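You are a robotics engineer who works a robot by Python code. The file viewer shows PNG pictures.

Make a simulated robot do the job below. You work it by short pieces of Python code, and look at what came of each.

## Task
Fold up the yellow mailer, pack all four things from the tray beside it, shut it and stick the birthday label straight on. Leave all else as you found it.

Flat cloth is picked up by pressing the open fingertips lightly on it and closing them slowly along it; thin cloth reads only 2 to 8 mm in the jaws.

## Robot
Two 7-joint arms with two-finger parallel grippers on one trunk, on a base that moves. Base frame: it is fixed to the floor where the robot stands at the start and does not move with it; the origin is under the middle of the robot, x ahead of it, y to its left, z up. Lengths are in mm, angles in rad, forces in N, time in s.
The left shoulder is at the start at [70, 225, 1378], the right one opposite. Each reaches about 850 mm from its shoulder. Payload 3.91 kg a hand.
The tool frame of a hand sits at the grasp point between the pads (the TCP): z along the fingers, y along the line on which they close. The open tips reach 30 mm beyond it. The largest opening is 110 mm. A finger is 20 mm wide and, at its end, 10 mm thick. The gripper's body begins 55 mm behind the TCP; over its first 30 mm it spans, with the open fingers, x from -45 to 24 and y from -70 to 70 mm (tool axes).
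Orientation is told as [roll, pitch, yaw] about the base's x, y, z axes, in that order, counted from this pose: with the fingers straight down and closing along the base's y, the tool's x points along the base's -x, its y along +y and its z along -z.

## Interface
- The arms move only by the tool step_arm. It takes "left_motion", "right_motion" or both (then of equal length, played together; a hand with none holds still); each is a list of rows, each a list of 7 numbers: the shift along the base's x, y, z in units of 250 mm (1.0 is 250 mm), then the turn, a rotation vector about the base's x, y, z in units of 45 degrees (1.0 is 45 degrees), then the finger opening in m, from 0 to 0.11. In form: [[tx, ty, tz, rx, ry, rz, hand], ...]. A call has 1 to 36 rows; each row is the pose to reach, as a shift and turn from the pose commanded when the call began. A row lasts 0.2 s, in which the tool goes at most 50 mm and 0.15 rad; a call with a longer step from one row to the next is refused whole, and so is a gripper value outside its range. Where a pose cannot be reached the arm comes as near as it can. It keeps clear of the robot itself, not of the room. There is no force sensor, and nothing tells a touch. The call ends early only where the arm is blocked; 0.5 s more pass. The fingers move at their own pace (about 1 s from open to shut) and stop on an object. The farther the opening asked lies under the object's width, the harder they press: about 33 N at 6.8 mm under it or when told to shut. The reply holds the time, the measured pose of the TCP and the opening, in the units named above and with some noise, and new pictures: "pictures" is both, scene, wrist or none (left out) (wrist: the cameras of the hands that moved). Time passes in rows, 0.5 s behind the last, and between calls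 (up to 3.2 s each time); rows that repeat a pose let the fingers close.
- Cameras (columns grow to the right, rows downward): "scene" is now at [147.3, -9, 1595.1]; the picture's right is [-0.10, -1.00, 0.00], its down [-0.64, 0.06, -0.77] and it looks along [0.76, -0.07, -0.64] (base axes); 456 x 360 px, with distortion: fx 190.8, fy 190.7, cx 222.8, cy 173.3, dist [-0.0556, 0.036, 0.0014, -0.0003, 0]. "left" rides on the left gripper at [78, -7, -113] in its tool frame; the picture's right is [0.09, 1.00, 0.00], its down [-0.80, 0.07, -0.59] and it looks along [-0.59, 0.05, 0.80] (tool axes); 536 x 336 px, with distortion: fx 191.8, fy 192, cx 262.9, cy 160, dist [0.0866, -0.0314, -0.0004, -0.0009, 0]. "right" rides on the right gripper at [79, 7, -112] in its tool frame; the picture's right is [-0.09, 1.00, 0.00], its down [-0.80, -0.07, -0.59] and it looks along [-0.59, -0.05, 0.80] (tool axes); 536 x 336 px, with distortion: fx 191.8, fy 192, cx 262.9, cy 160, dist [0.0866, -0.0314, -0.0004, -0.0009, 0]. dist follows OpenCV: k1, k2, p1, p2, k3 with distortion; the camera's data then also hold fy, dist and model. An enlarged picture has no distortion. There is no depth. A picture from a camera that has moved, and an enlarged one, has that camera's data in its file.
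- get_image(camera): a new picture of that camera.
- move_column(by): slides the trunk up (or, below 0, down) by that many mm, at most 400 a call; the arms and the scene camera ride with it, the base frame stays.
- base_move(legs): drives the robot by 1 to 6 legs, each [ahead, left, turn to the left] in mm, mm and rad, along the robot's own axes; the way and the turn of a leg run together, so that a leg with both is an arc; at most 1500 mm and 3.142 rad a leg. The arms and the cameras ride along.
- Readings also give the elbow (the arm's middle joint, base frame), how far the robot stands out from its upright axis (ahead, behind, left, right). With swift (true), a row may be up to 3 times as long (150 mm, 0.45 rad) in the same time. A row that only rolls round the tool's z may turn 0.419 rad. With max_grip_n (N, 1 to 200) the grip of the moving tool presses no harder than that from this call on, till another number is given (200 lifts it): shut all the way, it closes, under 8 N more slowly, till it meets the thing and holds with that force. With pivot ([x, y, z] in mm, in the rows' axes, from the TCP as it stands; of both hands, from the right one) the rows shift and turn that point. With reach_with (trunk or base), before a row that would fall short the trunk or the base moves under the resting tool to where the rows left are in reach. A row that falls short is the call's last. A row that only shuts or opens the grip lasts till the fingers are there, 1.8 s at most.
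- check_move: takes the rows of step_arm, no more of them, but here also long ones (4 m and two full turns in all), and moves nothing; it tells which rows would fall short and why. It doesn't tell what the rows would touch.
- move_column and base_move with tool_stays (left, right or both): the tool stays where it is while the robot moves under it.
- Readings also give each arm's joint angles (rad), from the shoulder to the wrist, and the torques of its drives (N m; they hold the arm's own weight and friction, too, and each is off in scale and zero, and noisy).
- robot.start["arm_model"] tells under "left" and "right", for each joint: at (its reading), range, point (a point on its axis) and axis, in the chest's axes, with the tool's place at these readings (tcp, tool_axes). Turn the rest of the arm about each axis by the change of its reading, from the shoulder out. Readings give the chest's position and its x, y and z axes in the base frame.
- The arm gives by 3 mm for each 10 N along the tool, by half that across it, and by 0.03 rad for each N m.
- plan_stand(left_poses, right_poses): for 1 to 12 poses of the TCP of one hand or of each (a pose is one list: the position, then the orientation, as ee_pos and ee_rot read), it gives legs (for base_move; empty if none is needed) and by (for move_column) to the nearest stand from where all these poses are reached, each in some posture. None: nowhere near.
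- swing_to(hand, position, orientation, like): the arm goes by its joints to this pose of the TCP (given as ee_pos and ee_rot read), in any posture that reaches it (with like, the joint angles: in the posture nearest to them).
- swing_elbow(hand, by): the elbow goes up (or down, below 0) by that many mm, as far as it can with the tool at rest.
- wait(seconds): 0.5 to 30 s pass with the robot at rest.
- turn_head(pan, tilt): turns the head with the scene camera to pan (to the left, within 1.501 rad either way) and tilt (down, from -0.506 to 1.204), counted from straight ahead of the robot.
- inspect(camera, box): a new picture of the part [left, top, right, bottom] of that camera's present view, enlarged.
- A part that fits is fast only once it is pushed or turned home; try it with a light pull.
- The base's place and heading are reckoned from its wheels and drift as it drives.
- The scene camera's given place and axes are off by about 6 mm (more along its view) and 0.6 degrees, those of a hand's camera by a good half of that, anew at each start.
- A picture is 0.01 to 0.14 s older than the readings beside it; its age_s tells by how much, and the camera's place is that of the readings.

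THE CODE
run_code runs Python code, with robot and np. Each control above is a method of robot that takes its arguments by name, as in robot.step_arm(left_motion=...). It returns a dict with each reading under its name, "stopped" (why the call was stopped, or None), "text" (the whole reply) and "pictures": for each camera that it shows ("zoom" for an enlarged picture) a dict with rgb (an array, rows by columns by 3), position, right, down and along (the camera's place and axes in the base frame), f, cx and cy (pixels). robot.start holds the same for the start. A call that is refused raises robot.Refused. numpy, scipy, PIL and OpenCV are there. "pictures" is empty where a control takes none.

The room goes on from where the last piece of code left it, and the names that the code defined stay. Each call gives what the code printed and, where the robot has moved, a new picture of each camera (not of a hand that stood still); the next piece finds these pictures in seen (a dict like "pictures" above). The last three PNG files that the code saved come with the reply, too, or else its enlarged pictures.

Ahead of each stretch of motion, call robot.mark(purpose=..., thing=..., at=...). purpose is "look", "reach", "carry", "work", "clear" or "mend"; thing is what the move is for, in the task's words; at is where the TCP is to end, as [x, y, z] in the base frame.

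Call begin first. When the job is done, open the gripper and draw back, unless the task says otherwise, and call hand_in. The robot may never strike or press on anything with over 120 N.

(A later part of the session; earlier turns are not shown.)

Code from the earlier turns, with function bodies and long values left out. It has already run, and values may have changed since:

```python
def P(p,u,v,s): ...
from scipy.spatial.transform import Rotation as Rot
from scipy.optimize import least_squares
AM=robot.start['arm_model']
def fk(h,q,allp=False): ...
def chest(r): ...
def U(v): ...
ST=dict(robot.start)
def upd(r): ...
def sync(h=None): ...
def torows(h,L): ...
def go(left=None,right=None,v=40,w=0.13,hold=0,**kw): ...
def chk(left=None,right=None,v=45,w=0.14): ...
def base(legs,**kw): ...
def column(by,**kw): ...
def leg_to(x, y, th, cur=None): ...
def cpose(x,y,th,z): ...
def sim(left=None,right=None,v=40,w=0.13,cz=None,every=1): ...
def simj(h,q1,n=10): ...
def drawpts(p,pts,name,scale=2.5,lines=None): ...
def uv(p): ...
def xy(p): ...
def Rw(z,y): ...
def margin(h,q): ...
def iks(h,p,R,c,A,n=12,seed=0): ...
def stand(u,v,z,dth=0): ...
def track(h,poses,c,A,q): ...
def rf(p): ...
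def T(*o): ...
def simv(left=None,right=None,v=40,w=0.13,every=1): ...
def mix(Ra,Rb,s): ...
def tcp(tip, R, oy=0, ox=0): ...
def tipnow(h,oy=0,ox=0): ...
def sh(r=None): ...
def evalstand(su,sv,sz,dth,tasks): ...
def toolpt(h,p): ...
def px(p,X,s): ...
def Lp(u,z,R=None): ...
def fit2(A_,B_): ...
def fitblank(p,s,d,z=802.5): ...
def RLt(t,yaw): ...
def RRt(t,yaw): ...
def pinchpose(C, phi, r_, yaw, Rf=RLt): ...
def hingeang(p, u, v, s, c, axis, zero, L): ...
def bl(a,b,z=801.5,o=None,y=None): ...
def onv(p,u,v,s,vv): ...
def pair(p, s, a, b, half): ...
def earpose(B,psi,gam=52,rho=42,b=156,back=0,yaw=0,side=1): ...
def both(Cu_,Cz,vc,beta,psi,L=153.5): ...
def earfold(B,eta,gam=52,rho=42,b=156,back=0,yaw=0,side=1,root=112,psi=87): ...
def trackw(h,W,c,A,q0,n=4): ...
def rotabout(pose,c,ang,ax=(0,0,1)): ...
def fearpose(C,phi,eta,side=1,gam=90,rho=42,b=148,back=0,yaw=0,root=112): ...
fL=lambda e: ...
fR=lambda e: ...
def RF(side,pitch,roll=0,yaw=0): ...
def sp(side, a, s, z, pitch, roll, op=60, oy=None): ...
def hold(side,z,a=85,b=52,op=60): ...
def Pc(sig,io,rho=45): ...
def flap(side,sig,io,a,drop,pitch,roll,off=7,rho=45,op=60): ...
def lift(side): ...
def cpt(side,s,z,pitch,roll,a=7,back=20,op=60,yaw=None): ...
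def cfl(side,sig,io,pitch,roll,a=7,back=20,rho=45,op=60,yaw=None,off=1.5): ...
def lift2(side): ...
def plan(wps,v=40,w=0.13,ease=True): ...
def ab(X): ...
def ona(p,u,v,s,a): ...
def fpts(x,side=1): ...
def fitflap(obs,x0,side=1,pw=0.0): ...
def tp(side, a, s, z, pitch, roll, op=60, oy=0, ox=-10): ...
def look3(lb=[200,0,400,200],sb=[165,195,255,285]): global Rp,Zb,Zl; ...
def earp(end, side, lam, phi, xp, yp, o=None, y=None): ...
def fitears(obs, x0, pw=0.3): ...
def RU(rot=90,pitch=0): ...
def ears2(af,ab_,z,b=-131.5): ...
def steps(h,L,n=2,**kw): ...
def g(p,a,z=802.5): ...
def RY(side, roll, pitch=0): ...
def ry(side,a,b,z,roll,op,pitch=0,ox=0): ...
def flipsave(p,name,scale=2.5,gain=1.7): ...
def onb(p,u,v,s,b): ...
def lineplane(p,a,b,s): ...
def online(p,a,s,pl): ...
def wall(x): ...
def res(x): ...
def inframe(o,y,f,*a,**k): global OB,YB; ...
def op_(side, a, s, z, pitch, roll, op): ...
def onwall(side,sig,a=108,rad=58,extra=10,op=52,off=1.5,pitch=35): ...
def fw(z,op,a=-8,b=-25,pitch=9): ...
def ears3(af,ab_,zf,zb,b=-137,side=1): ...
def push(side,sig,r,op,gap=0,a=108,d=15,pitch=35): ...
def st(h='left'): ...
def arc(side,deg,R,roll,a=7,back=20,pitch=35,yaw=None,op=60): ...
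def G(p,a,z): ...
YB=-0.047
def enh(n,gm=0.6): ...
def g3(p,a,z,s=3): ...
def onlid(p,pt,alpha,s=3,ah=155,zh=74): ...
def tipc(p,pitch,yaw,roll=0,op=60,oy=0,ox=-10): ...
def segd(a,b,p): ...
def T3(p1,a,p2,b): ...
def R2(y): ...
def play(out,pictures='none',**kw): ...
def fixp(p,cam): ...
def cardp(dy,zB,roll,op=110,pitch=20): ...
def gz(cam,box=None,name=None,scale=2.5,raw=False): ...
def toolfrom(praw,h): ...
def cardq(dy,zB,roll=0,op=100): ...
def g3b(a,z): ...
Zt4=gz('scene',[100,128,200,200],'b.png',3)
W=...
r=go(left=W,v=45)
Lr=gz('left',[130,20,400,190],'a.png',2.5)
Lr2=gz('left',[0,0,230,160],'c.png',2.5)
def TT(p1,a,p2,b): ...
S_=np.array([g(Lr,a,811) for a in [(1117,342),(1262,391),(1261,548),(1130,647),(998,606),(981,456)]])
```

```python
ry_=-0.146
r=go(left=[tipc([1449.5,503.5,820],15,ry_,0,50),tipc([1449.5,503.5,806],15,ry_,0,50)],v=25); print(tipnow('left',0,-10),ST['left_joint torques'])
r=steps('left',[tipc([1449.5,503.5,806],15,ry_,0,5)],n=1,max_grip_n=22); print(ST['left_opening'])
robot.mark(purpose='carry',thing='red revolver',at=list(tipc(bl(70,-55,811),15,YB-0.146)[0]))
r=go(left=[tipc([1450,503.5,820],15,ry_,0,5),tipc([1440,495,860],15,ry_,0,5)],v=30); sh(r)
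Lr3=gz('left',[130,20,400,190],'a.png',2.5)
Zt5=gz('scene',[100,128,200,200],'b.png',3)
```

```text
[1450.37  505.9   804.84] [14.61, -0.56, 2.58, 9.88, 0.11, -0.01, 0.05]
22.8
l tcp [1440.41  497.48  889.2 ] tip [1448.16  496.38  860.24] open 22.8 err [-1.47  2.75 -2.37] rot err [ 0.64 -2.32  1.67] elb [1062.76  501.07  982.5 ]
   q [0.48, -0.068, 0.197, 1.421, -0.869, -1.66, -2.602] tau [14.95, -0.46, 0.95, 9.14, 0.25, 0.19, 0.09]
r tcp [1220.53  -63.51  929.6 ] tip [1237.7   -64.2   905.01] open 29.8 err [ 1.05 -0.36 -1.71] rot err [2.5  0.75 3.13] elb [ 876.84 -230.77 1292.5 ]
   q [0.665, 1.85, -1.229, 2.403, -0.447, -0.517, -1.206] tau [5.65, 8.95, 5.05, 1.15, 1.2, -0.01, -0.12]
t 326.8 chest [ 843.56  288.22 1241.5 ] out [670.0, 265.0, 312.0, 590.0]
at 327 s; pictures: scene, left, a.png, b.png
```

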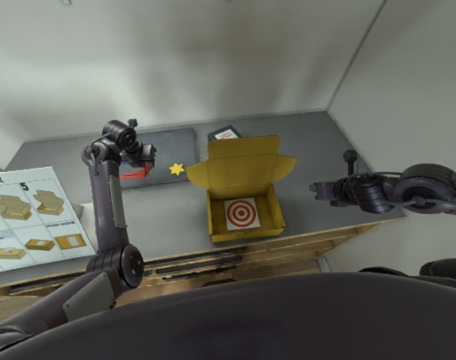

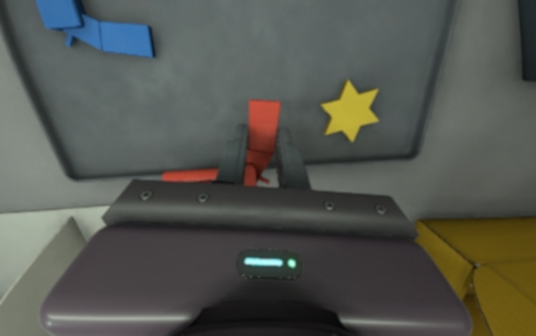

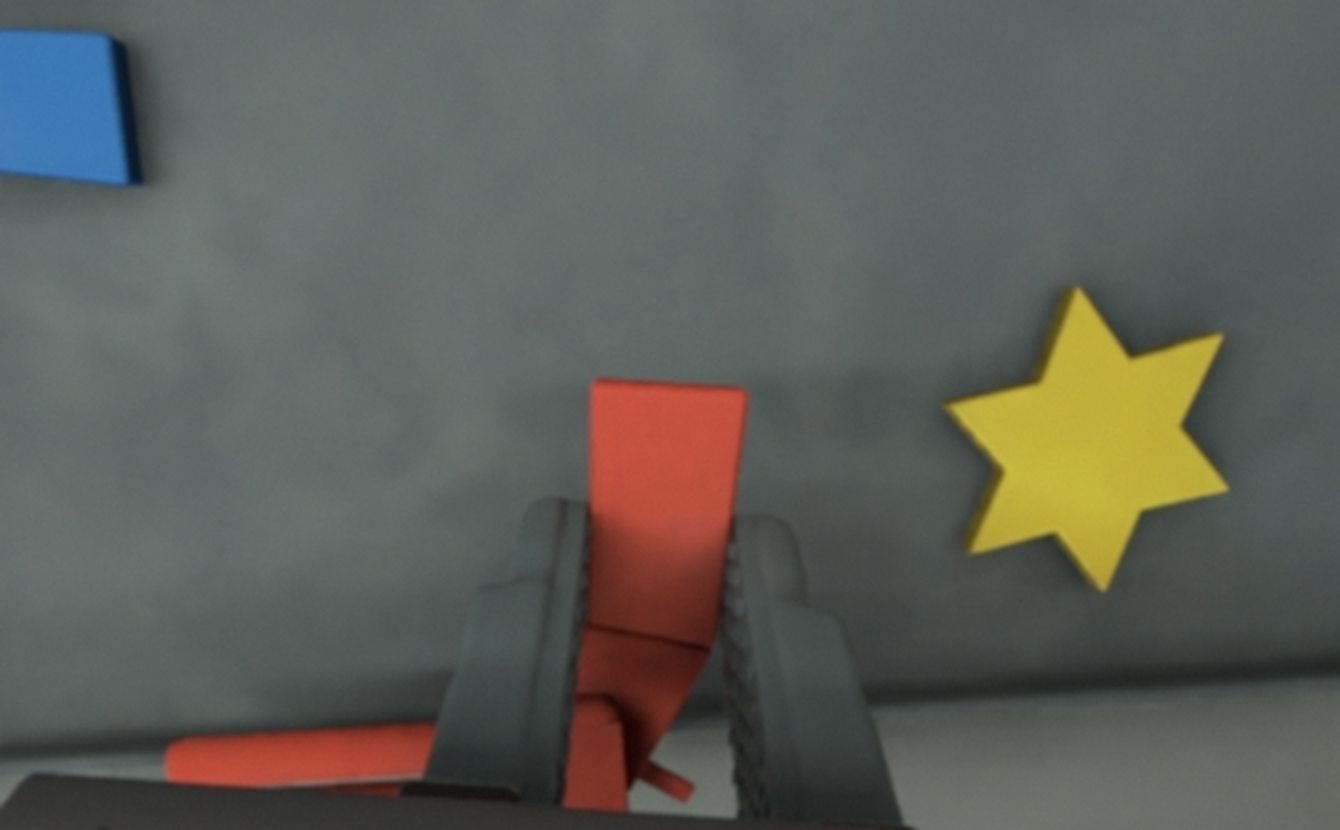

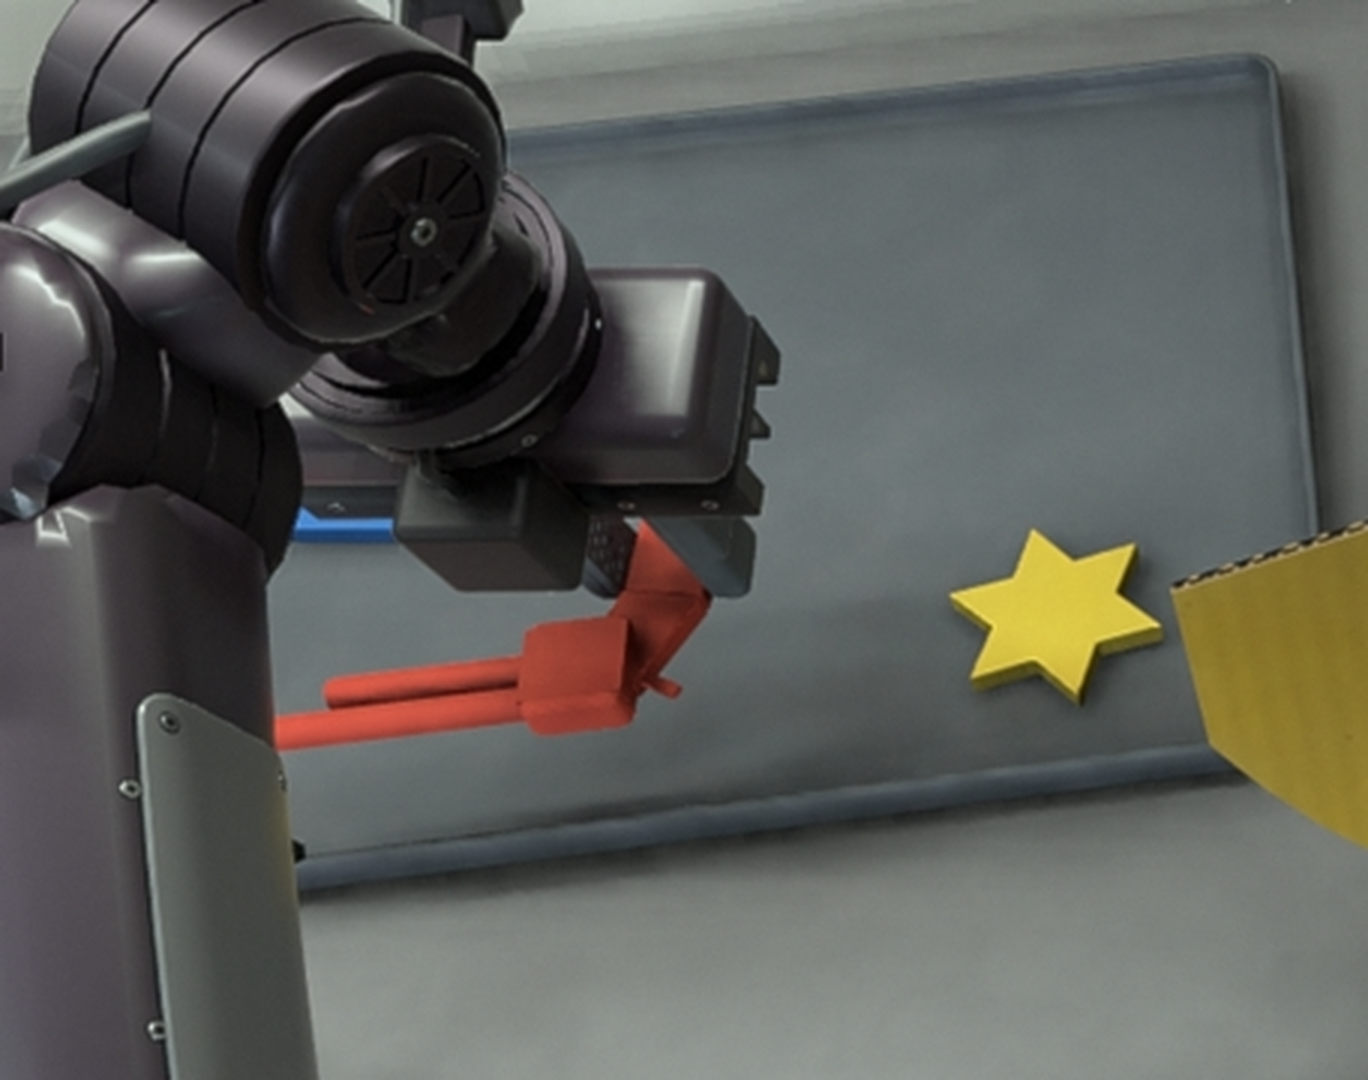

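```python
yr=-0.12
W=[tipc([1380,480,895],15,yr,0,5),tipc([1250,450,908],16,yr,0,5),tipc([1208,375,910],17,yr,0,5),tipc(bl(66,-25,908),17,yr,0,5),tipc(bl(69,-52,890),16,yr,0,5),tipc(bl(70,-54,840),15,yr,0,5),tipc(bl(70,-54,820),15,yr,0,5),tipc(bl(70,-54,810.5),15,yr,0,5)]
chk(left=W)
r=go(left=W,v=40); sh(r); print(ab(tipnow('left',0,-10)))
Lr4=gz('left',None,'a.png',2.5)
```

```text
17 rows: left hand would fall short: row 12, 14, 15, 16, 17 (row 12: the arm would meet the robot's body; short by 43.0 mm and 0.0 rad; another posture of the arm reaches the last pose; with reach_with the robot looks for a place from which the rows are in reach)
STOPPED: None ["left hand out of reach, approached as far as the arm can: row 14 (row 14: the arm would meet the robot's body; short by 9.0 mm and 0.0 rad)"]
l tcp [1208.1   201.81  940.8 ] tip [1216.83  200.82  912.11] open 22.8 err [0. 0. 0.] rot err [0. 0. 0.] elb [968.4  460.34 950.  ]
   q [0.164, -0.131, -0.822, 1.936, -0.449, -1.946, -2.033] tau [7.19, -8.11, 2.37, 8.93, 0.19, 0.04, 0.08]
r tcp [1220.25  -63.74  929.6 ] tip [1237.42  -64.37  905.01] open 29.8 err [ 0.77 -0.59 -1.71] rot err [4.13 0.67 4.27] elb [ 877.64 -229.68 1292.9 ]
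   q [0.667, 1.847, -1.225, 2.403, -0.454, -0.52, -1.203] tau [5.53, 9.61, 5.13, 1.31, 1.06, -0.08, -0.13]
t 331.2 chest [ 840.65  287.14 1240.8 ] out [430.0, 265.0, 284.0, 592.0]
[ 66.4  22.2 108.2]
at 331 s; pictures: scene, left, a.png
```

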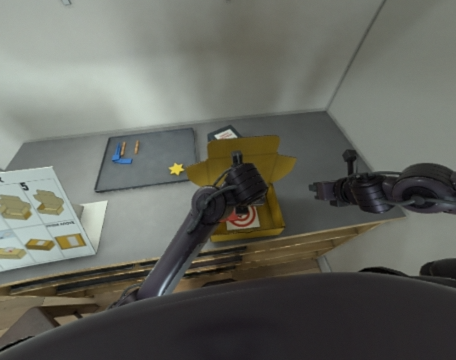

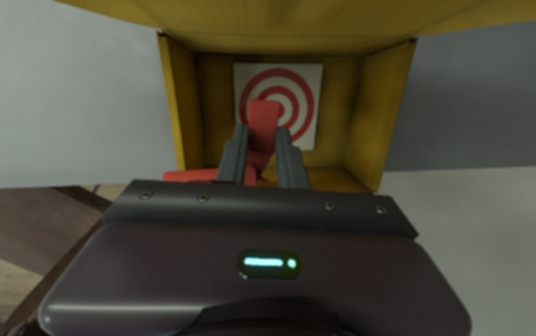

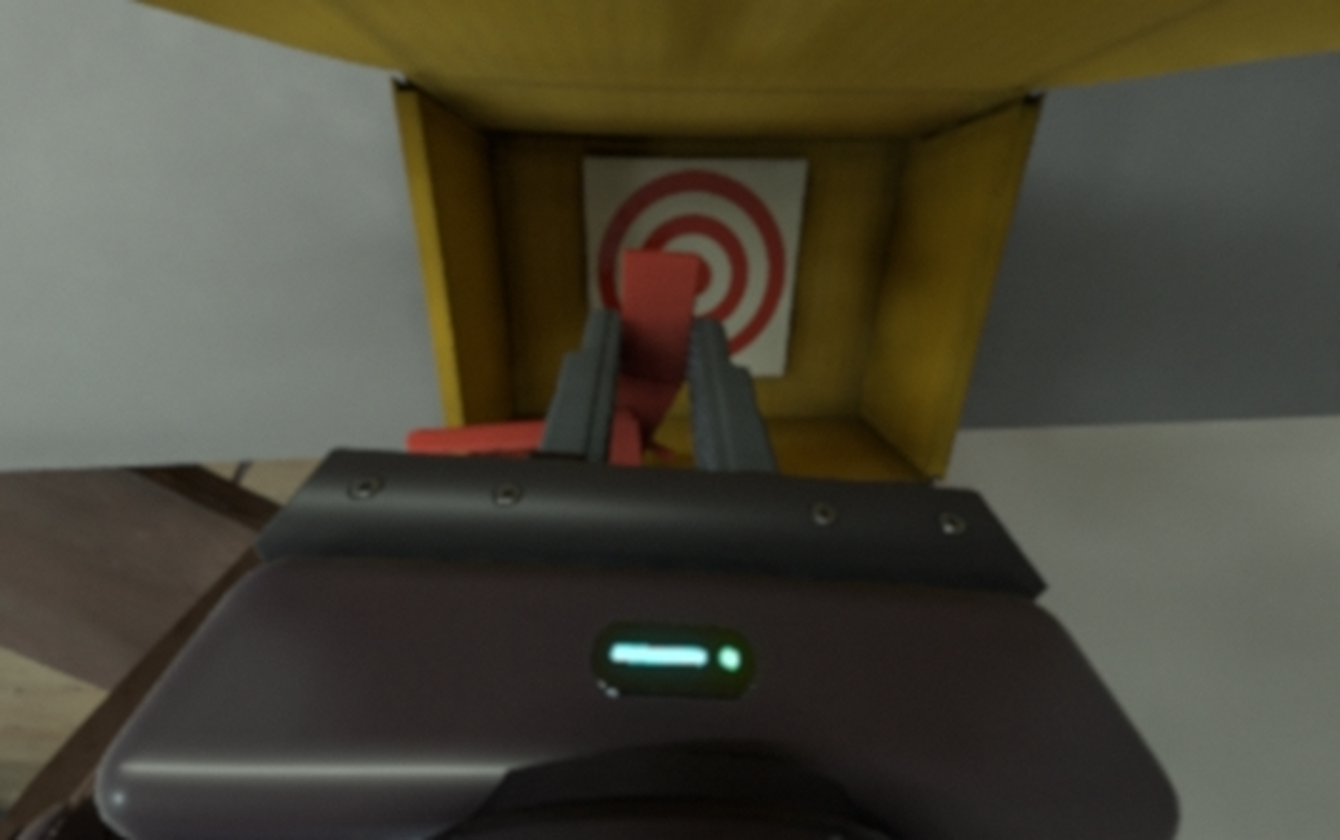

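```python
def gok(left=None,right=None,**kw):
    r=chk(left=left,right=right,v=kw.get('v',40),w=kw.get('w',0.13))
    if 'every row is in reach' not in r['text']: print('NOT MOVED'); return None
    return go(left=left,right=right,**kw)
r=upd(robot.swing_elbow(hand='left',by=100)); sync('left'); sh(r)
W=[tipc(bl(66,-25,908),17,yr,0,5),tipc(bl(69,-52,890),16,yr,0,5),tipc(bl(70,-54,840),15,yr,0,5),tipc(bl(70,-54,820),15,yr,0,5),tipc(bl(70,-54,810.5),15,yr,0,5)]
r=gok(left=W,v=35)
if r: sh(r); print(ab(tipnow('left',0,-10)))
Lr4=gz('left',None,'a.png',2.5)
```

```text
l tcp [1208.37  202.13  940.4 ] tip [1217.09  201.08  911.71] open 22.8 err [0. 0. 0.] rot err [0. 0. 0.] elb [1084.68  516.72  998.6 ]
   q [0.621, 0.07, -1.36, 1.895, 0.89, -2.012, -2.742] tau [9.06, -6.88, 6.86, 7.48, 0.05, 0.06, 0.09]
r tcp [1220.46  -63.82  929.4 ] tip [1237.63  -64.45  904.81] open 29.8 err [ 0.98 -0.67 -1.91] rot err [4.13 0.67 4.27] elb [ 877.64 -229.68 1292.9 ]
   q [0.668, 1.848, -1.223, 2.405, -0.454, -0.518, -1.201] tau [6.37, 9.59, 5.48, 1.71, 1.17, 0.0, -0.04]
t 333.0 chest [ 841.47  287.01 1239.1 ] out [430.0, 265.0, 291.0, 592.0]
7 rows: left hand would fall short: row 4, 5, 6, 7 (row 4: the arm would meet the robot's body; short by 17.0 mm and 0.0 rad; another posture of the arm reaches the last pose; with reach_with the robot looks for a place from which the rows are in reach)
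NOT MOVED
at 333 s; pictures: scene, a.png
```

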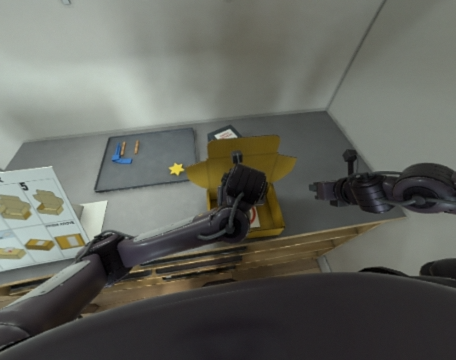

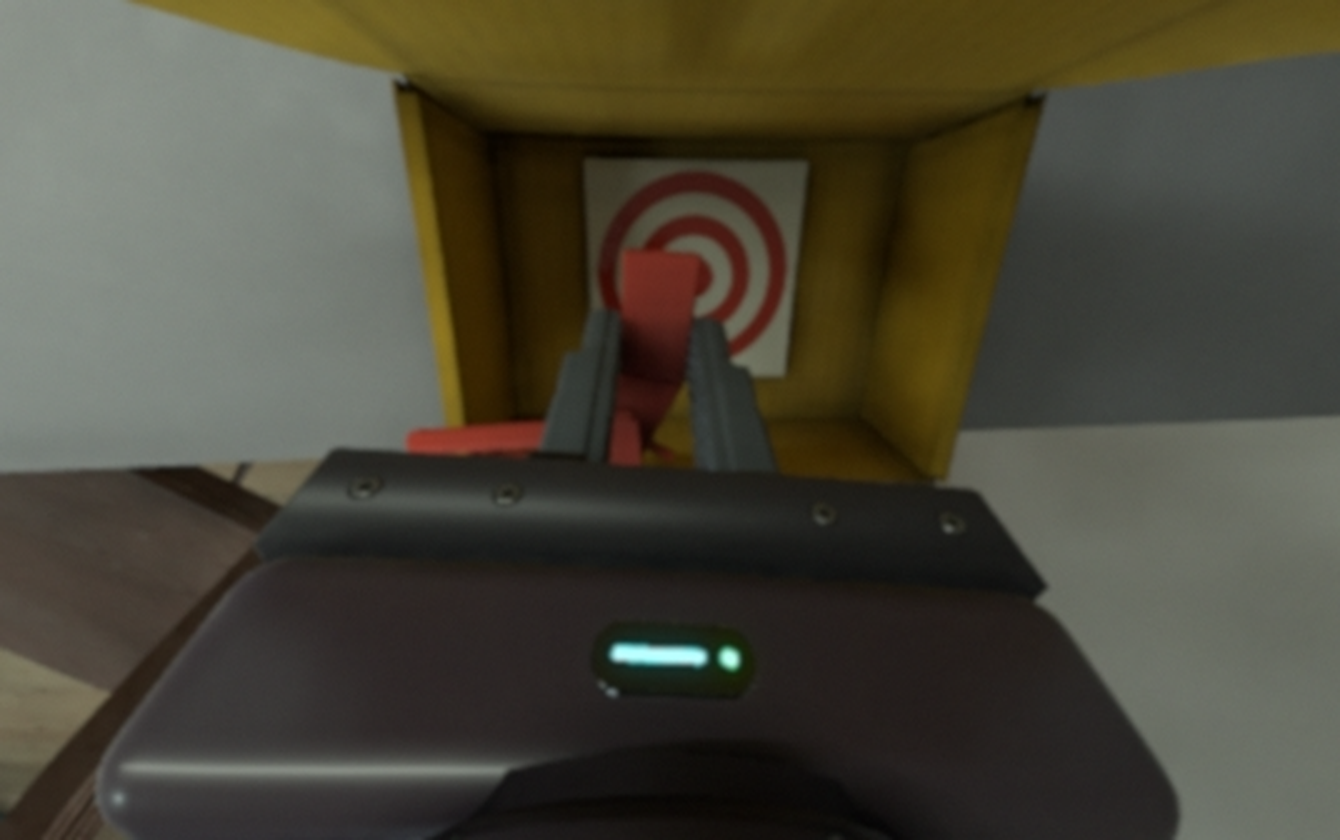

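```python
simv(left=W,v=35)
for nm,W2 in {'low first':[tipc(bl(68,-20,890),16,yr,0,5),tipc(bl(70,-45,880),15,yr,0,5),tipc(bl(70,-48,840),15,yr,0,5),tipc(bl(70,-48,810.5),15,yr,0,5)],
 'b-40':[tipc(bl(68,-20,890),16,yr,0,5),tipc(bl(70,-38,880),15,yr,0,5),tipc(bl(70,-38,840),15,yr,0,5),tipc(bl(70,-38,810.5),15,yr,0,5)],
 'rolled':[tipc(bl(68,-20,905),16,yr,8,5),tipc(bl(70,-50,890),15,yr,10,5),tipc(bl(70,-54,840),15,yr,8,5),tipc(bl(70,-54,810.5),15,yr,0,5)]}.items():
    print(nm); chk(left=W2,v=35)
```

```text
l 0 [1206.94  178.41  940.01] [0.58, -0.01, -1.32, 1.82, 0.8, -1.98, -2.7] 0.0 0.000 elb [1072.7   491.83  992.67] w [1151.84  185.12 1121.71]
l 1 [1205.5   154.69  939.61] [0.59, -0.08, -1.33, 1.74, 0.8, -1.96, -2.69] 0.0 0.000 elb [1072.98  470.2   995.66] w [1150.43  161.37 1121.33]
l 2 [1207.78  127.51  921.59] [0.55, -0.17, -1.31, 1.61, 0.79, -1.9, -2.7] 0.0 0.000 elb [1060.75  443.81  993.48] w [1155.86  133.81 1104.25]
l 3 [1208.5   126.46  896.58] [0.49, -0.18, -1.3, 1.56, 0.79, -1.83, -2.73] 0.0 0.000 elb [1047.07  442.69  985.55] w [1158.17  132.56 1079.68]
l 4 [1209.23  125.4   871.57] [0.44, -0.19, -1.28, 1.51, 0.78, -1.76, -2.75] 0.0 0.000 elb [1032.74  440.16  978.62] w [1160.48  131.32 1055.1 ]
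l 5 [1209.23  125.4   851.57] [0.4, -0.19, -1.27, 1.47, 0.78, -1.69, -2.76] 0.0 0.000 elb [1021.57  439.01  973.68] w [1160.48  131.32 1035.1 ]
l 6 [1209.23  125.4   842.07] [0.37, -0.19, -1.26, 1.45, 0.77, -1.66, -2.77] 0.0 0.000 elb [1016.24  438.16  971.61] w [1160.48  131.32 1025.6 ]
low first
6 rows: left hand would fall short: row 4, 5, 6 (row 4: the arm would meet the robot's body; short by 10.0 mm and 0.0 rad; another posture of the arm reaches the last pose; with reach_with the robot looks for a place from which the rows are in reach)
b-40
6 rows: left hand would fall short: row 5, 6 (row 5: the arm would meet the robot's body; short by 10.0 mm and 0.0 rad; another posture of the arm reaches the last pose; with reach_with the robot looks for a place from which the rows are in reach)
rolled
6 rows: left hand would fall short: row 3, 4, 5, 6 (row 3: the arm would meet the robot's body; short by 7.0 mm and 0.0 rad; another posture of the arm reaches the last pose; with reach_with the robot looks for a place from which the rows are in reach)
at 333 s; pictures: scene
```

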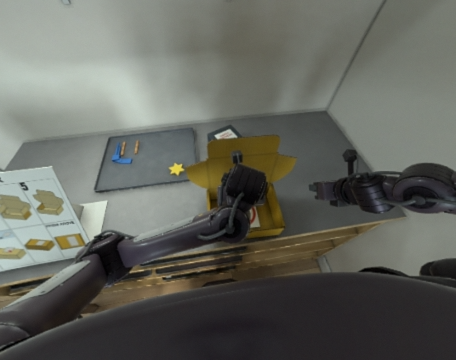

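```python
c,A=chest(ST); q0=np.array(ST['left_joint angles'])
def family(p,R,q0,h='left'):
    out=[]
    lo,hi=np.array(AM[h]['range']).T
    for q3 in np.arange(-0.8,-2.3,-0.15):
        pc=A.T@(np.array(p)-c); Rc=A.T@R
        def f(q):
            a,T_,pts=fk(h,q,True); return np.concatenate([a-pc,300*Rot.from_matrix(T_@Rc.T).as_rotvec(),[(q[2]-q3)*300]])
        s=least_squares(f,np.clip(q0,lo+.02,hi-.02),bounds=(lo+.01,hi-.01)); a,T_,pts=fk(h,s.x,True)
        print('   ',np.round(s.x,2).tolist(),'%.1f'%np.linalg.norm(s.fun),uv(c+A@pts[3]).round(0))
for P_ in (tipc(bl(68,-22,886),16,yr,0,5),tipc(bl(70,-54,810.5),15,yr,0,5)):
    print('pose'); family(P_[0],P_[1],q0)
```

```text
pose
    [0.2, -0.25, -0.8, 1.72, -0.69, -1.9, -1.8] 0.0 [975. 425. 962.]
    [0.27, -0.15, -0.95, 1.76, -0.25, -1.86, -2.07] 0.0 [995. 452. 960.]
    [0.37, -0.1, -1.1, 1.76, 0.2, -1.86, -2.35] 0.0 [1019.  468.  966.]
    [0.48, -0.08, -1.25, 1.73, 0.63, -1.89, -2.62] 0.0 [1048.  473.  980.]
    [0.62, -0.09, -1.4, 1.67, 1.04, -1.96, -2.87] 0.0 [1080.  469. 1001.]
    [0.72, -0.1, -1.53, 1.63, 1.3, -2.0, -2.99] 13.1 [1100.  466. 1017.]
    [0.78, -0.09, -1.65, 1.64, 1.43, -2.0, -2.99] 34.1 [1111.  468. 1028.]
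    [0.83, -0.08, -1.75, 1.68, 1.46, -2.0, -2.91] 56.5 [1121.  472. 1038.]
    [0.89, -0.07, -1.86, 1.73, 1.46, -2.0, -2.8] 80.2 [1132.  476. 1049.]
    [0.96, -0.06, -1.97, 1.79, 1.46, -2.0, -2.68] 104.1 [1144.  478. 1063.]
pose
    [0.39, -0.34, -0.8, 1.27, -1.44, -1.68, -0.99] 0.0 [1024.  401.  988.]
    [0.31, -0.2, -0.95, 1.48, -0.61, -1.66, -1.69] 0.0 [1005.  439.  967.]
    [0.32, -0.15, -1.1, 1.52, 0.03, -1.65, -2.19] 0.0 [1005.  451.  964.]
    [0.37, -0.19, -1.25, 1.46, 0.72, -1.66, -2.73] 0.0 [1015.  440.  971.]
    [0.45, -0.22, -1.38, 1.4, 1.12, -1.72, -2.99] 12.6 [1033.  428.  982.]
    [0.54, -0.22, -1.51, 1.4, 1.26, -1.81, -2.99] 30.6 [1053.  430.  993.]
    [0.65, -0.22, -1.65, 1.4, 1.41, -1.93, -2.99] 45.8 [1078.  430. 1010.]
    [0.73, -0.23, -1.75, 1.4, 1.46, -2.0, -2.98] 62.8 [1092.  428. 1023.]
    [0.77, -0.22, -1.85, 1.45, 1.46, -2.0, -2.87] 85.5 [1101.  431. 1029.]
    [0.81, -0.21, -1.96, 1.5, 1.46, -2.0, -2.76] 109.2 [1109.  434. 1036.]
at 333 s; pictures: none, as the robot has not moved
```

```python
r=base([[0,0,-0.14]],tool_stays='both'); sh(r); print(r['stopped'],ST['robot x, y, heading'])
Lr4=gz('left',None,'a.png',2.5)
print([ab(g(Lr4,a,875)).tolist() for a in [(396,86),(1042,96)]])
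W=[tipc(bl(66,-25,908),17,yr,0,5),tipc(bl(69,-52,890),16,yr,0,5),tipc(bl(70,-54,840),15,yr,0,5),tipc(bl(70,-54,820),15,yr,0,5),tipc(bl(70,-54,810.5),15,yr,0,5)]
chk(left=W,v=35)
```

```text
l tcp [1207.86  202.29  940.6 ] tip [1216.61  201.31  911.92] open 22.8 err [0. 0. 0.] rot err [0. 0. 0.] elb [1102.52  524.45  986.3 ]
   q [0.541, 0.204, -1.253, 2.019, 0.737, -2.011, -2.569] tau [9.63, -4.89, 6.32, 7.82, 0.2, 0.1, 0.06]
r tcp [1220.86  -63.78  929.8 ] tip [1238.06  -64.39  905.23] open 29.8 err [0. 0. 0.] rot err [0. 0. 0.] elb [ 854.22 -244.27 1236.2 ]
   q [0.719, 1.583, -1.115, 2.32, -0.677, -0.555, -1.197] tau [8.9, 7.86, 6.22, 1.74, 1.14, -0.1, 0.04]
t 334.9 chest [ 841.06  286.07 1240.4 ] out [453.0, 265.0, 334.0, 595.0]
None [860.1, 205.1, -0.23]
[[152.0, 110.9, 74.0], [153.6, -108.7, 74.0]]
7 rows: every row is in reach
at 335 s; pictures: scene, a.png
```

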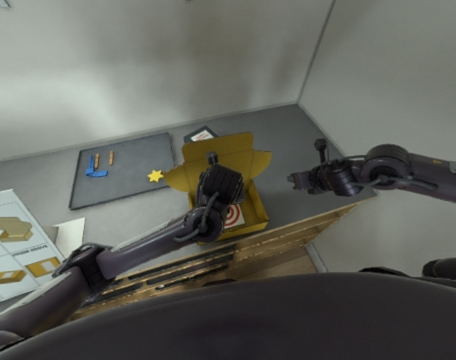

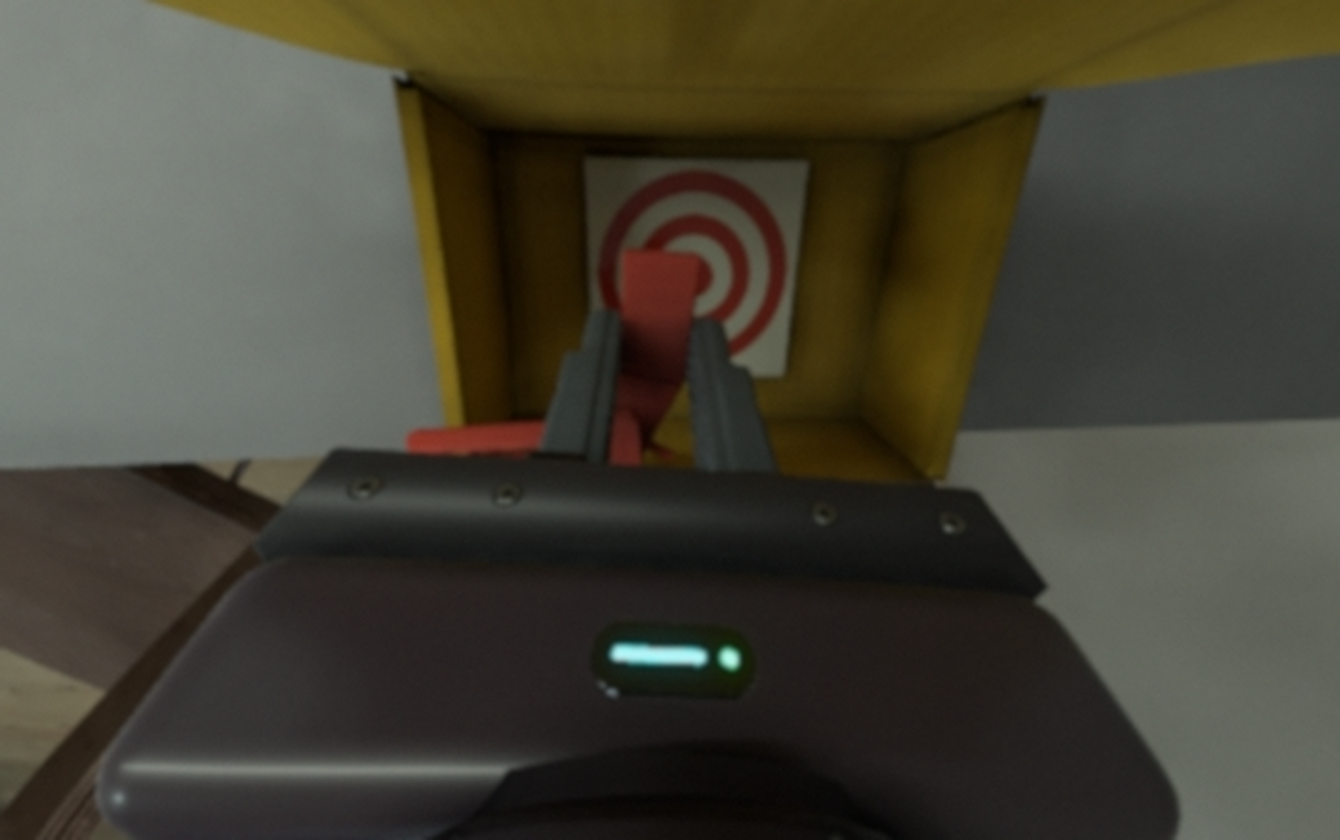

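```python
r=go(left=W,v=35); print(ab(tipnow('left',0,-10)),ST['left_joint torques'])
robot.mark(purpose='clear',thing='red revolver',at=list(tipc(bl(68,-50,890),15,yr,0,42)[0]))
r=steps('left',[tipc(bl(70,-54,810.5),15,yr,0,42)],n=1); print(ST['left_opening'])
by_=1.434
W=[tipc(bl(70,-54,835),15,yr,0,42),tipc(bl(70,-30,895),18,yr,0,42),tipc([1218,380,910],20,-0.05,0,48),tipc([1255,455,908],22,0.1,0,48),tipc([1380,515,890],24,0.6,0,48),tipc([1480,585,870],24,1.2,0,48),tipc([1529,606,850],24,by_,0,48)]
robot.mark(purpose='reach',thing='blue revolver',at=list(tipc([1530,608,806],24,by_)[0]))
simv(left=W,v=45,every=3); chk(left=W,v=45)
```

```text
[ 69.6 -53.2   9.3] [7.69, -8.46, 3.99, 8.15, 0.05, 0.16, 0.16]
41.3
l 0 [1209.23  125.4   866.57] [0.4, -0.04, -1.18, 1.64, 0.59, -1.76, -2.54] 0.0 0.000 elb [1050.28  453.66  968.64] w [1160.44  131.4  1050.11]
l 3 [1210.12  187.98  929.12] [0.47, 0.16, -1.19, 1.96, 0.6, -1.93, -2.5] 0.0 0.000 elb [1078.43  511.08  978.56] w [1150.74  194.52 1109.5 ]
l 6 [1214.33  303.22  936.61] [0.32, 0.48, -1.04, 2.26, 0.67, -1.91, -2.64] 0.0 0.000 elb [1043.64  610.66  984.45] w [1151.64  307.88 1115.91]
l 9 [1235.09  417.42  940.59] [0.02, 0.64, -0.67, 2.39, 0.86, -1.83, -2.97] 0.0 0.000 elb [974.89 666.75 994.28] w [1167.07  415.71 1117.97]
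l 12 [1315.26  484.04  930.52] [0.0, 0.46, -0.33, 2.16, 0.62, -1.79, -2.83] 0.0 0.000 elb [970.13 624.93 970.11] w [1245.67  458.34 1105.41]
l 15 [1397.75  527.04  917.47] [0.27, 0.45, -0.36, 1.8, 0.66, -1.78, -2.61] 0.0 0.000 elb [1038.46  612.97  983.26] w [1339.65  476.22 1091.04]
l 18 [1458.6   568.37  905.47] [0.5, 0.41, -0.4, 1.42, 0.7, -1.76, -2.41] 0.0 0.000 elb [1096.41  593.77 1006.98] w [1422.16  500.34 1079.04]
l 21 [1528.58  602.96  881.47] [0.84, 0.25, -0.34, 0.77, 0.63, -1.57, -2.16] 0.0 0.000 elb [1169.44  539.33 1060.12] w [1518.    526.53 1055.03]
22 rows: every row is in reach
at 338 s; pictures: scene, left
```

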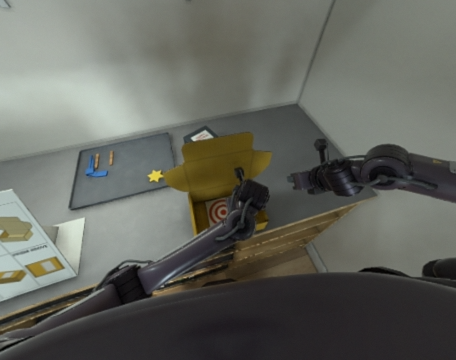

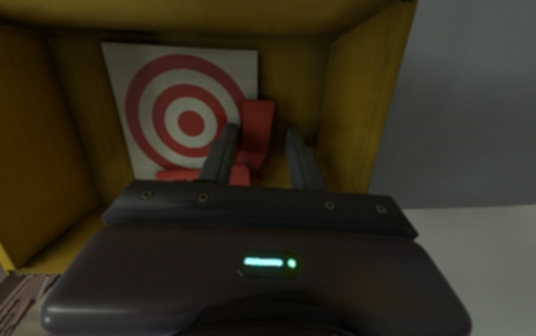

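```python
r=go(left=W,v=45); sh(r)
```

```text
l tcp [1529.45  603.5   882.1 ] tip [1531.14  615.64  854.72] open 47.8 err [0.87 0.54 0.63] rot err [ 1.98 -1.19  0.18] elb [1164.78  554.19 1049.1 ]
   q [0.791, 0.293, -0.347, 0.876, 0.527, -1.628, -2.056] tau [18.28, 2.1, 4.24, 8.53, 0.4, 0.06, 0.13]
r tcp [1219.63  -63.6   930.  ] tip [1236.83  -64.27  905.43] open 29.8 err [-1.22  0.18  0.2 ] rot err [-1.64  0.08 -1.15] elb [ 853.84 -243.4  1239.4 ]
   q [0.717, 1.592, -1.115, 2.327, -0.672, -0.553, -1.197] tau [7.43, 8.24, 6.12, 1.86, 1.17, 0.07, -0.08]
t 342.5 chest [ 841.23  288.5  1240.4 ] out [700.0, 265.0, 445.0, 594.0]
at 342 s; pictures: scene, left
```

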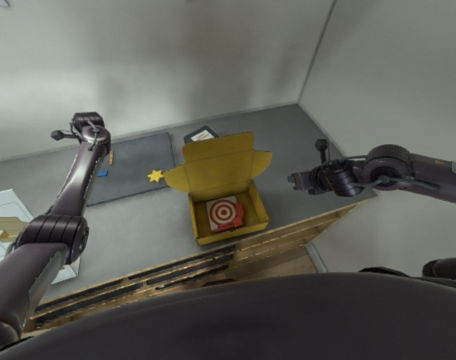

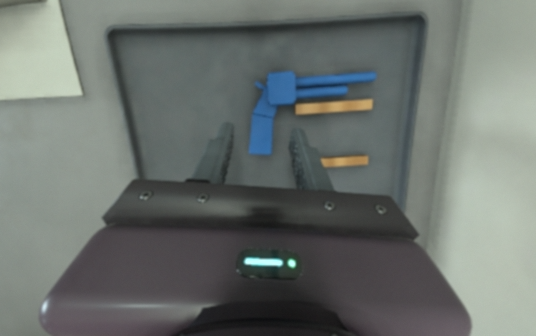

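```python
Lb=gz('left',[150,10,420,180],'a.png',2.5)
Sb3=gz('scene',[155,125,285,245],'c.png',3)
```

```text
at 342 s; pictures: a.png, c.png
```

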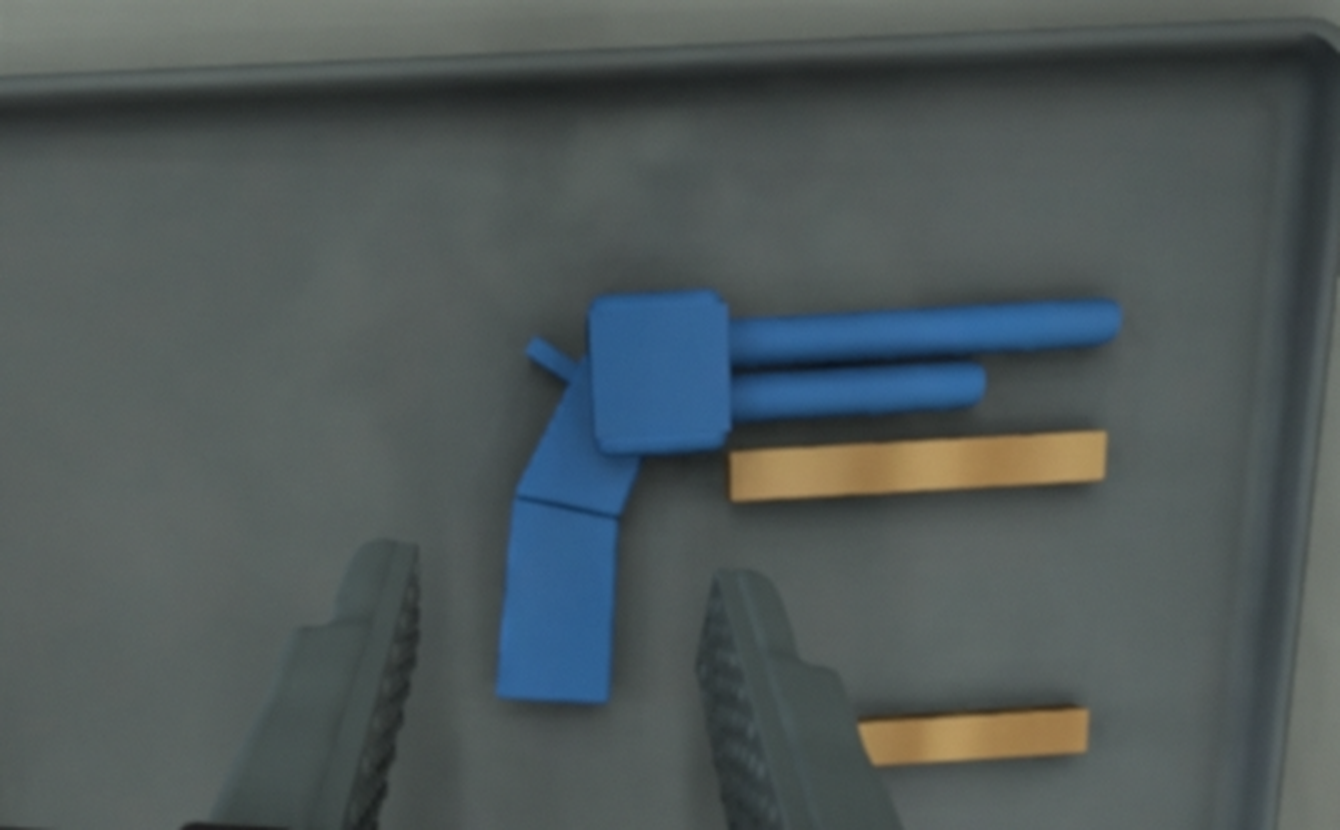

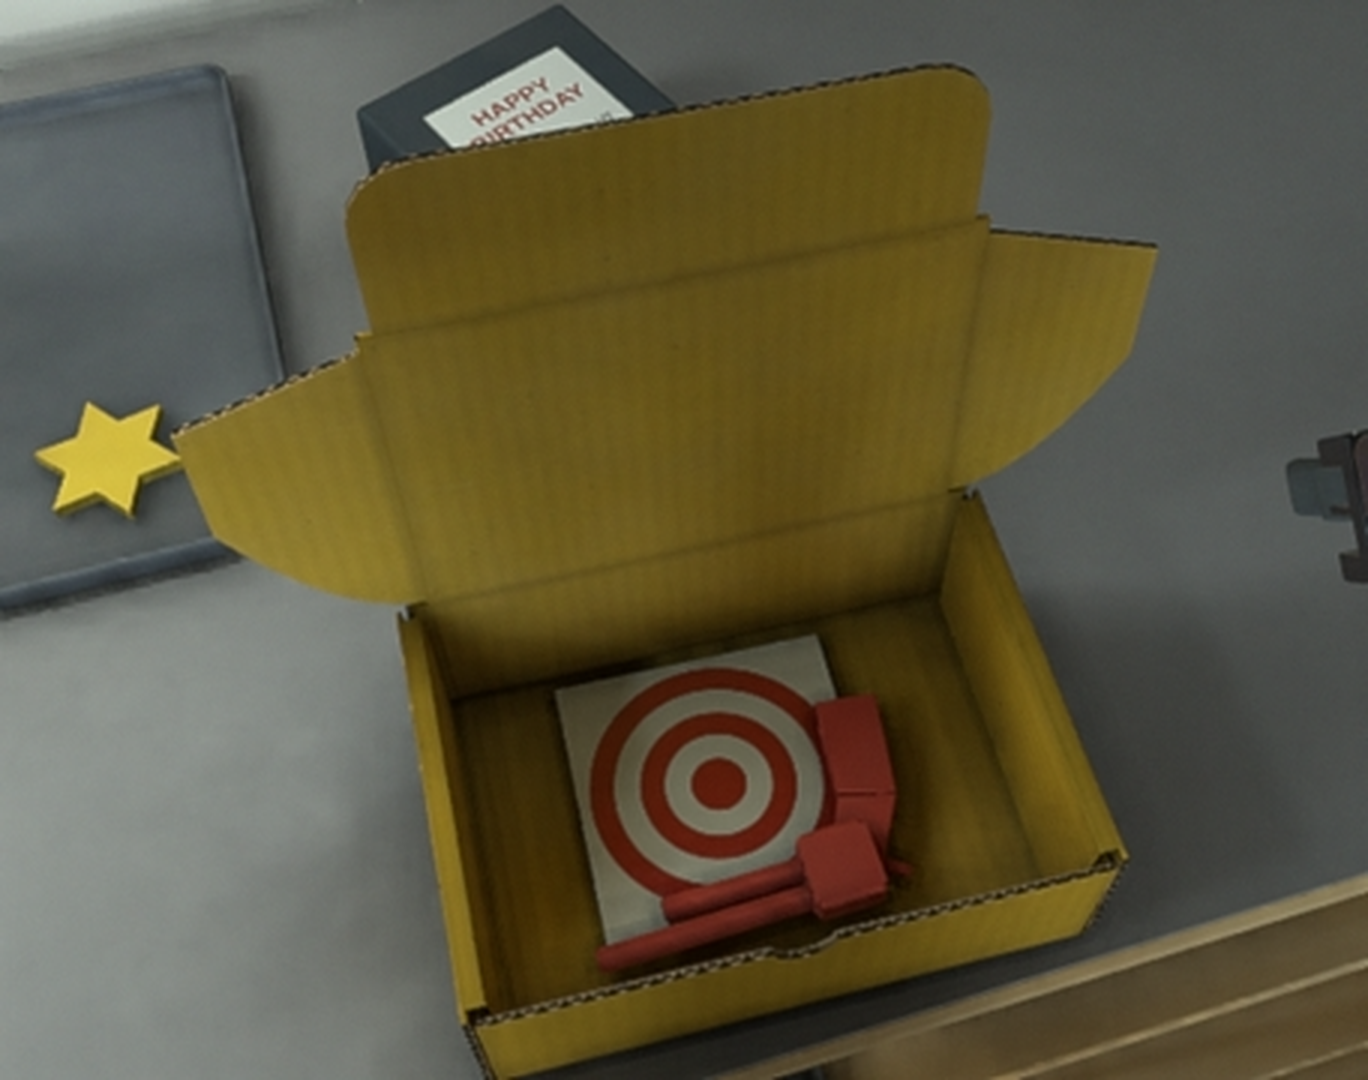

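```python
Bp={n:g(Lb,a,z) for n,a,z in [('bl',(497,696),812),('br',(608,703),812),('nl',(516,496),812),('nr',(620,517),812),('muz',(1122,320),811),('root',(732,342),812),('cylfar',(660,291),819),('ham',(530,345),812)]}
print({k:v.round(1).tolist() for k,v in Bp.items()})
nk=(Bp['nl']+Bp['nr'])/2; bt=(Bp['bl']+Bp['br'])/2; d=U(nk-bt); by_=np.arctan2(d[1],d[0]); Gb=nk-22*d
dm=Bp['muz']-Bp['root']; print(Gb,by_,'barrel',np.arctan2(dm[1],dm[0]))
r=go(left=[tipc([Gb[0]-0.5,Gb[1]-0.5,822],24,by_,0,44),tipc([Gb[0]-0.5,Gb[1]-0.5,805.5],24,by_,0,44)],v=25); print(tipnow('left',0,-10),ST['left_joint torques'])
r=steps('left',[tipc([Gb[0]-0.5,Gb[1]-0.5,805.5],24,by_,0,5)],n=1,max_grip_n=22); print(ST['left_opening'])
robot.mark(purpose='carry',thing='blue revolver',at=list(tipc(bl(82,53,811),24,YB-0.14)[0]))
r=go(left=[tipc([Gb[0]-1,Gb[1],822],24,by_,0,5),tipc([Gb[0]-12,Gb[1]-8,860],24,by_,0,5)],v=30); sh(r)
Lb2=gz('left',[150,10,420,180],'a.png',2.5)
```

```text
{'bl': [1514.0, 593.3, 812.0], 'br': [1537.8, 590.2, 812.0], 'nl': [1520.9, 634.8, 812.0], 'nr': [1542.1, 629.3, 812.0], 'muz': [1646.2, 662.6, 811.0], 'root': [1566.2, 662.4, 812.0], 'cylfar': [1551.1, 671.2, 819.0], 'ham': [1525.7, 663.9, 812.0]}
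[1528.46  610.28  812.  ] 1.4318221255816408 barrel 0.0033896082730033557
[1527.51  609.59  805.23] [17.74, 2.05, 3.66, 8.29, 0.52, 0.05, 0.06]
23.1
l tcp [1516.4   601.25  891.3 ] tip [1518.07  613.48  863.96] open 23.1 err [ 0.37  2.01 -0.17] rot err [ 5.07 -0.7   3.77] elb [1155.   564.1 1039.4]
   q [0.745, 0.328, -0.384, 0.988, 0.597, -1.698, -2.093] tau [17.61, 2.41, 4.62, 8.33, 0.34, 0.17, 0.1]
r tcp [1220.59  -64.21  929.3 ] tip [1237.79  -64.88  904.73] open 29.8 err [-0.26 -0.43 -0.5 ] rot err [-1.64  0.08 -1.15] elb [ 850.14 -243.56 1234.8 ]
   q [0.719, 1.59, -1.114, 2.325, -0.675, -0.552, -1.196] tau [7.97, 7.99, 6.21, 1.82, 1.18, 0.03, -0.11]
t 346.8 chest [ 841.73  288.45 1240.  ] out [687.0, 265.0, 439.0, 594.0]
at 347 s; pictures: scene, left, a.png
```

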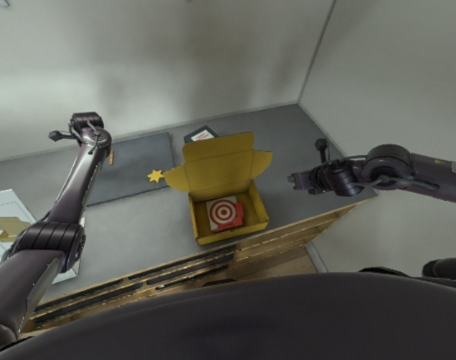

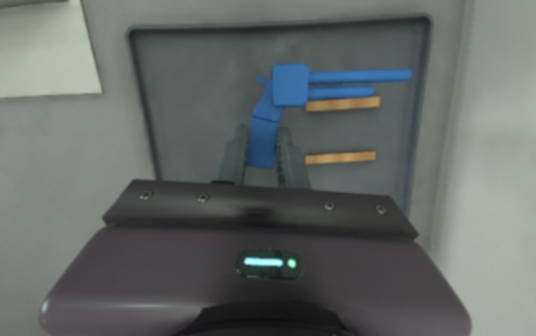

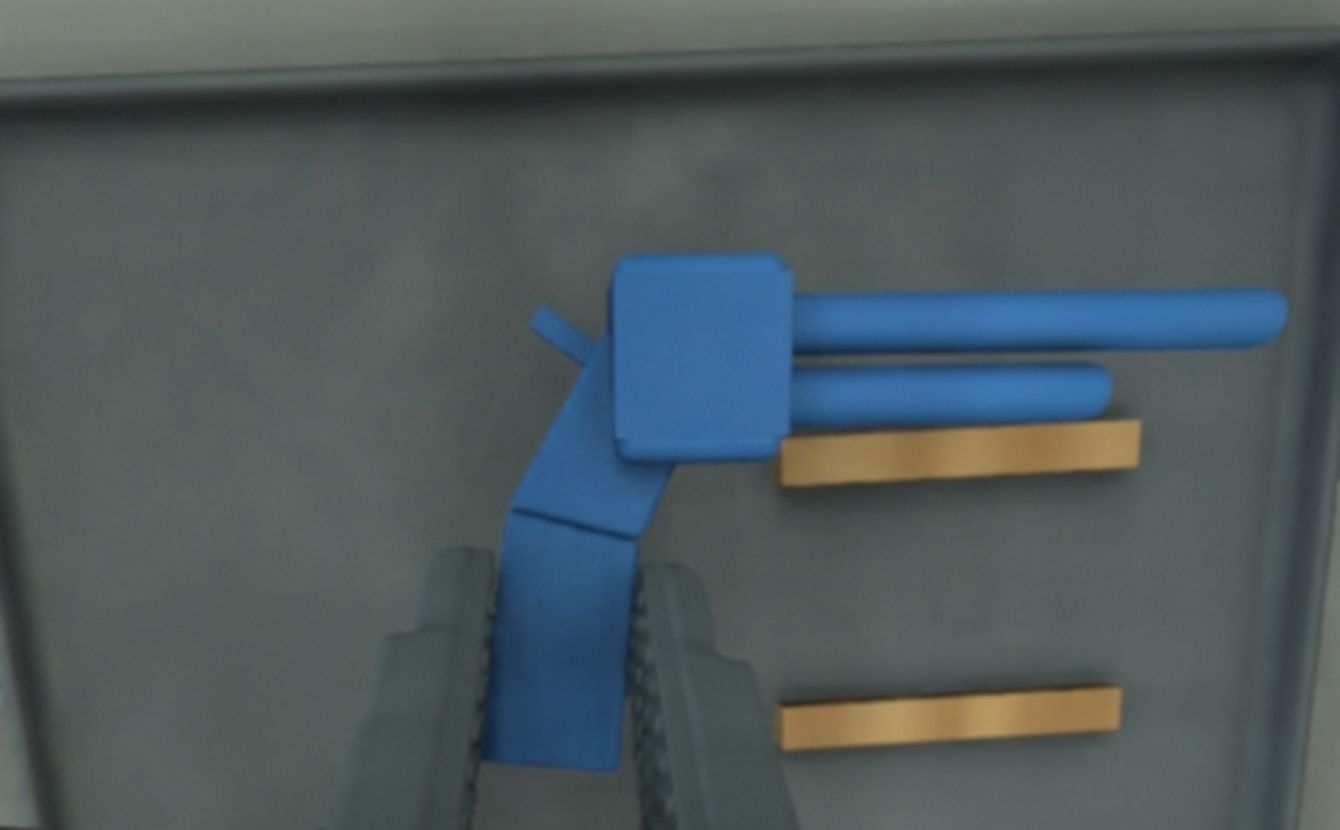

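```python
yb=-0.156
W=[tipc([1470,585,875],24,1.15,0,5),tipc([1380,530,880],22,0.6,0,5),tipc([1275,490,875],18,0.1,0,5),tipc([1222,462,878],15,-0.1,0,5),tipc([1216,415,897],15,yb,0,5),tipc([1214,330,903],20,yb,0,5),tipc(bl(76,56,900),24,yb,0,5),tipc(bl(79,52,850),24,yb,0,5),tipc(bl(80,52,822),24,yb,0,5),tipc(bl(80,52,810.5),24,yb,0,5)]
simv(left=W,v=40,every=3)
r=gok(left=W,v=40)
if r: sh(r); print(ab(tipnow('left',0,-10)))
Lb3=gz('left',None,'a.png',2.5)
```

```text
l 0 [1500.27  593.56  896.47] [0.68, 0.35, -0.38, 1.1, 0.58, -1.71, -2.15] 0.0 0.000 elb [1138.22  572.5  1030.99] w [1482.37  518.4  1070.04]
l 3 [1450.67  571.54  907.49] [0.44, 0.41, -0.33, 1.5, 0.55, -1.77, -2.34] 0.0 0.000 elb [1083.84  599.72  998.25] w [1412.35  505.83 1081.59]
l 6 [1396.45  539.55  910.54] [0.21, 0.39, -0.24, 1.81, 0.49, -1.76, -2.57] 0.0 0.000 elb [1026.19  603.14  972.16] w [1341.71  492.2  1086.21]
l 9 [1326.81  509.46  909.09] [-0.04, 0.3, -0.14, 2.09, 0.43, -1.75, -2.87] 0.0 0.000 elb [953.67 588.11 952.53] w [1266.04  486.48 1087.63]
l 12 [1249.56  475.92  908.09] [-0.29, -0.0, 0.04, 2.33, -0.08, -1.75, -2.97] 0.0 0.000 elb [867.03 513.33 947.37] w [1195.63  475.71 1090.27]
l 15 [1217.87  414.71  928.57] [-0.31, -0.04, -0.09, 2.4, -0.3, -1.85, -2.82] 0.0 0.000 elb [859.97 498.02 948.96] w [1169.34  422.37 1112.09]
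l 18 [1213.15  330.13  934.61] [-0.17, 0.13, -0.43, 2.34, -0.36, -1.83, -2.38] 0.0 0.000 elb [906.82 539.18 943.05] w [1149.    340.26 1113.16]
l 21 [1215.48  235.7   931.47] [0.11, 0.14, -0.76, 2.14, -0.39, -1.83, -2.02] 0.0 0.000 elb [986.22 526.57 945.21] w [1139.19  247.74 1105.05]
l 24 [1219.29  231.52  853.47] [0.17, 0.28, -0.89, 1.98, -0.38, -1.6, -1.87] 0.0 0.000 elb [1004.99  563.91  954.57] w [1143.    243.55 1027.05]
l 25 [1219.29  231.52  841.97] [0.19, 0.3, -0.92, 1.96, -0.37, -1.57, -1.84] 0.0 0.000 elb [1009.03  568.55  956.63] w [1143.01  243.54 1015.55]
26 rows: every row is in reach
l tcp [1217.64  234.56  842.2 ] tip [1229.69  232.64  814.8 ] open 23.1 err [-1.65  3.04  0.23] rot err [-0.92  0.02  0.  ] elb [1013.16  573.59  956.4 ]
   q [0.182, 0.323, -0.934, 1.984, -0.339, -1.576, -1.852] tau [6.91, -3.14, 5.03, 9.48, 0.38, -0.12, 0.06]
r tcp [1220.23  -64.64  929.3 ] tip [1237.43  -65.26  904.73] open 29.8 err [-0.62 -0.86 -0.5 ] rot err [0. 0. 0.] elb [ 854.59 -241.83 1236.1 ]
   q [0.719, 1.583, -1.114, 2.32, -0.679, -0.553, -1.197] tau [8.03, 8.55, 6.02, 1.82, 1.19, -0.02, -0.07]
t 352.4 chest [ 839.66  287.04 1240.4 ] out [452.0, 265.0, 376.0, 595.0]
[78.2 54.9  9.7]
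at 352 s; pictures: scene, left, a.png
```

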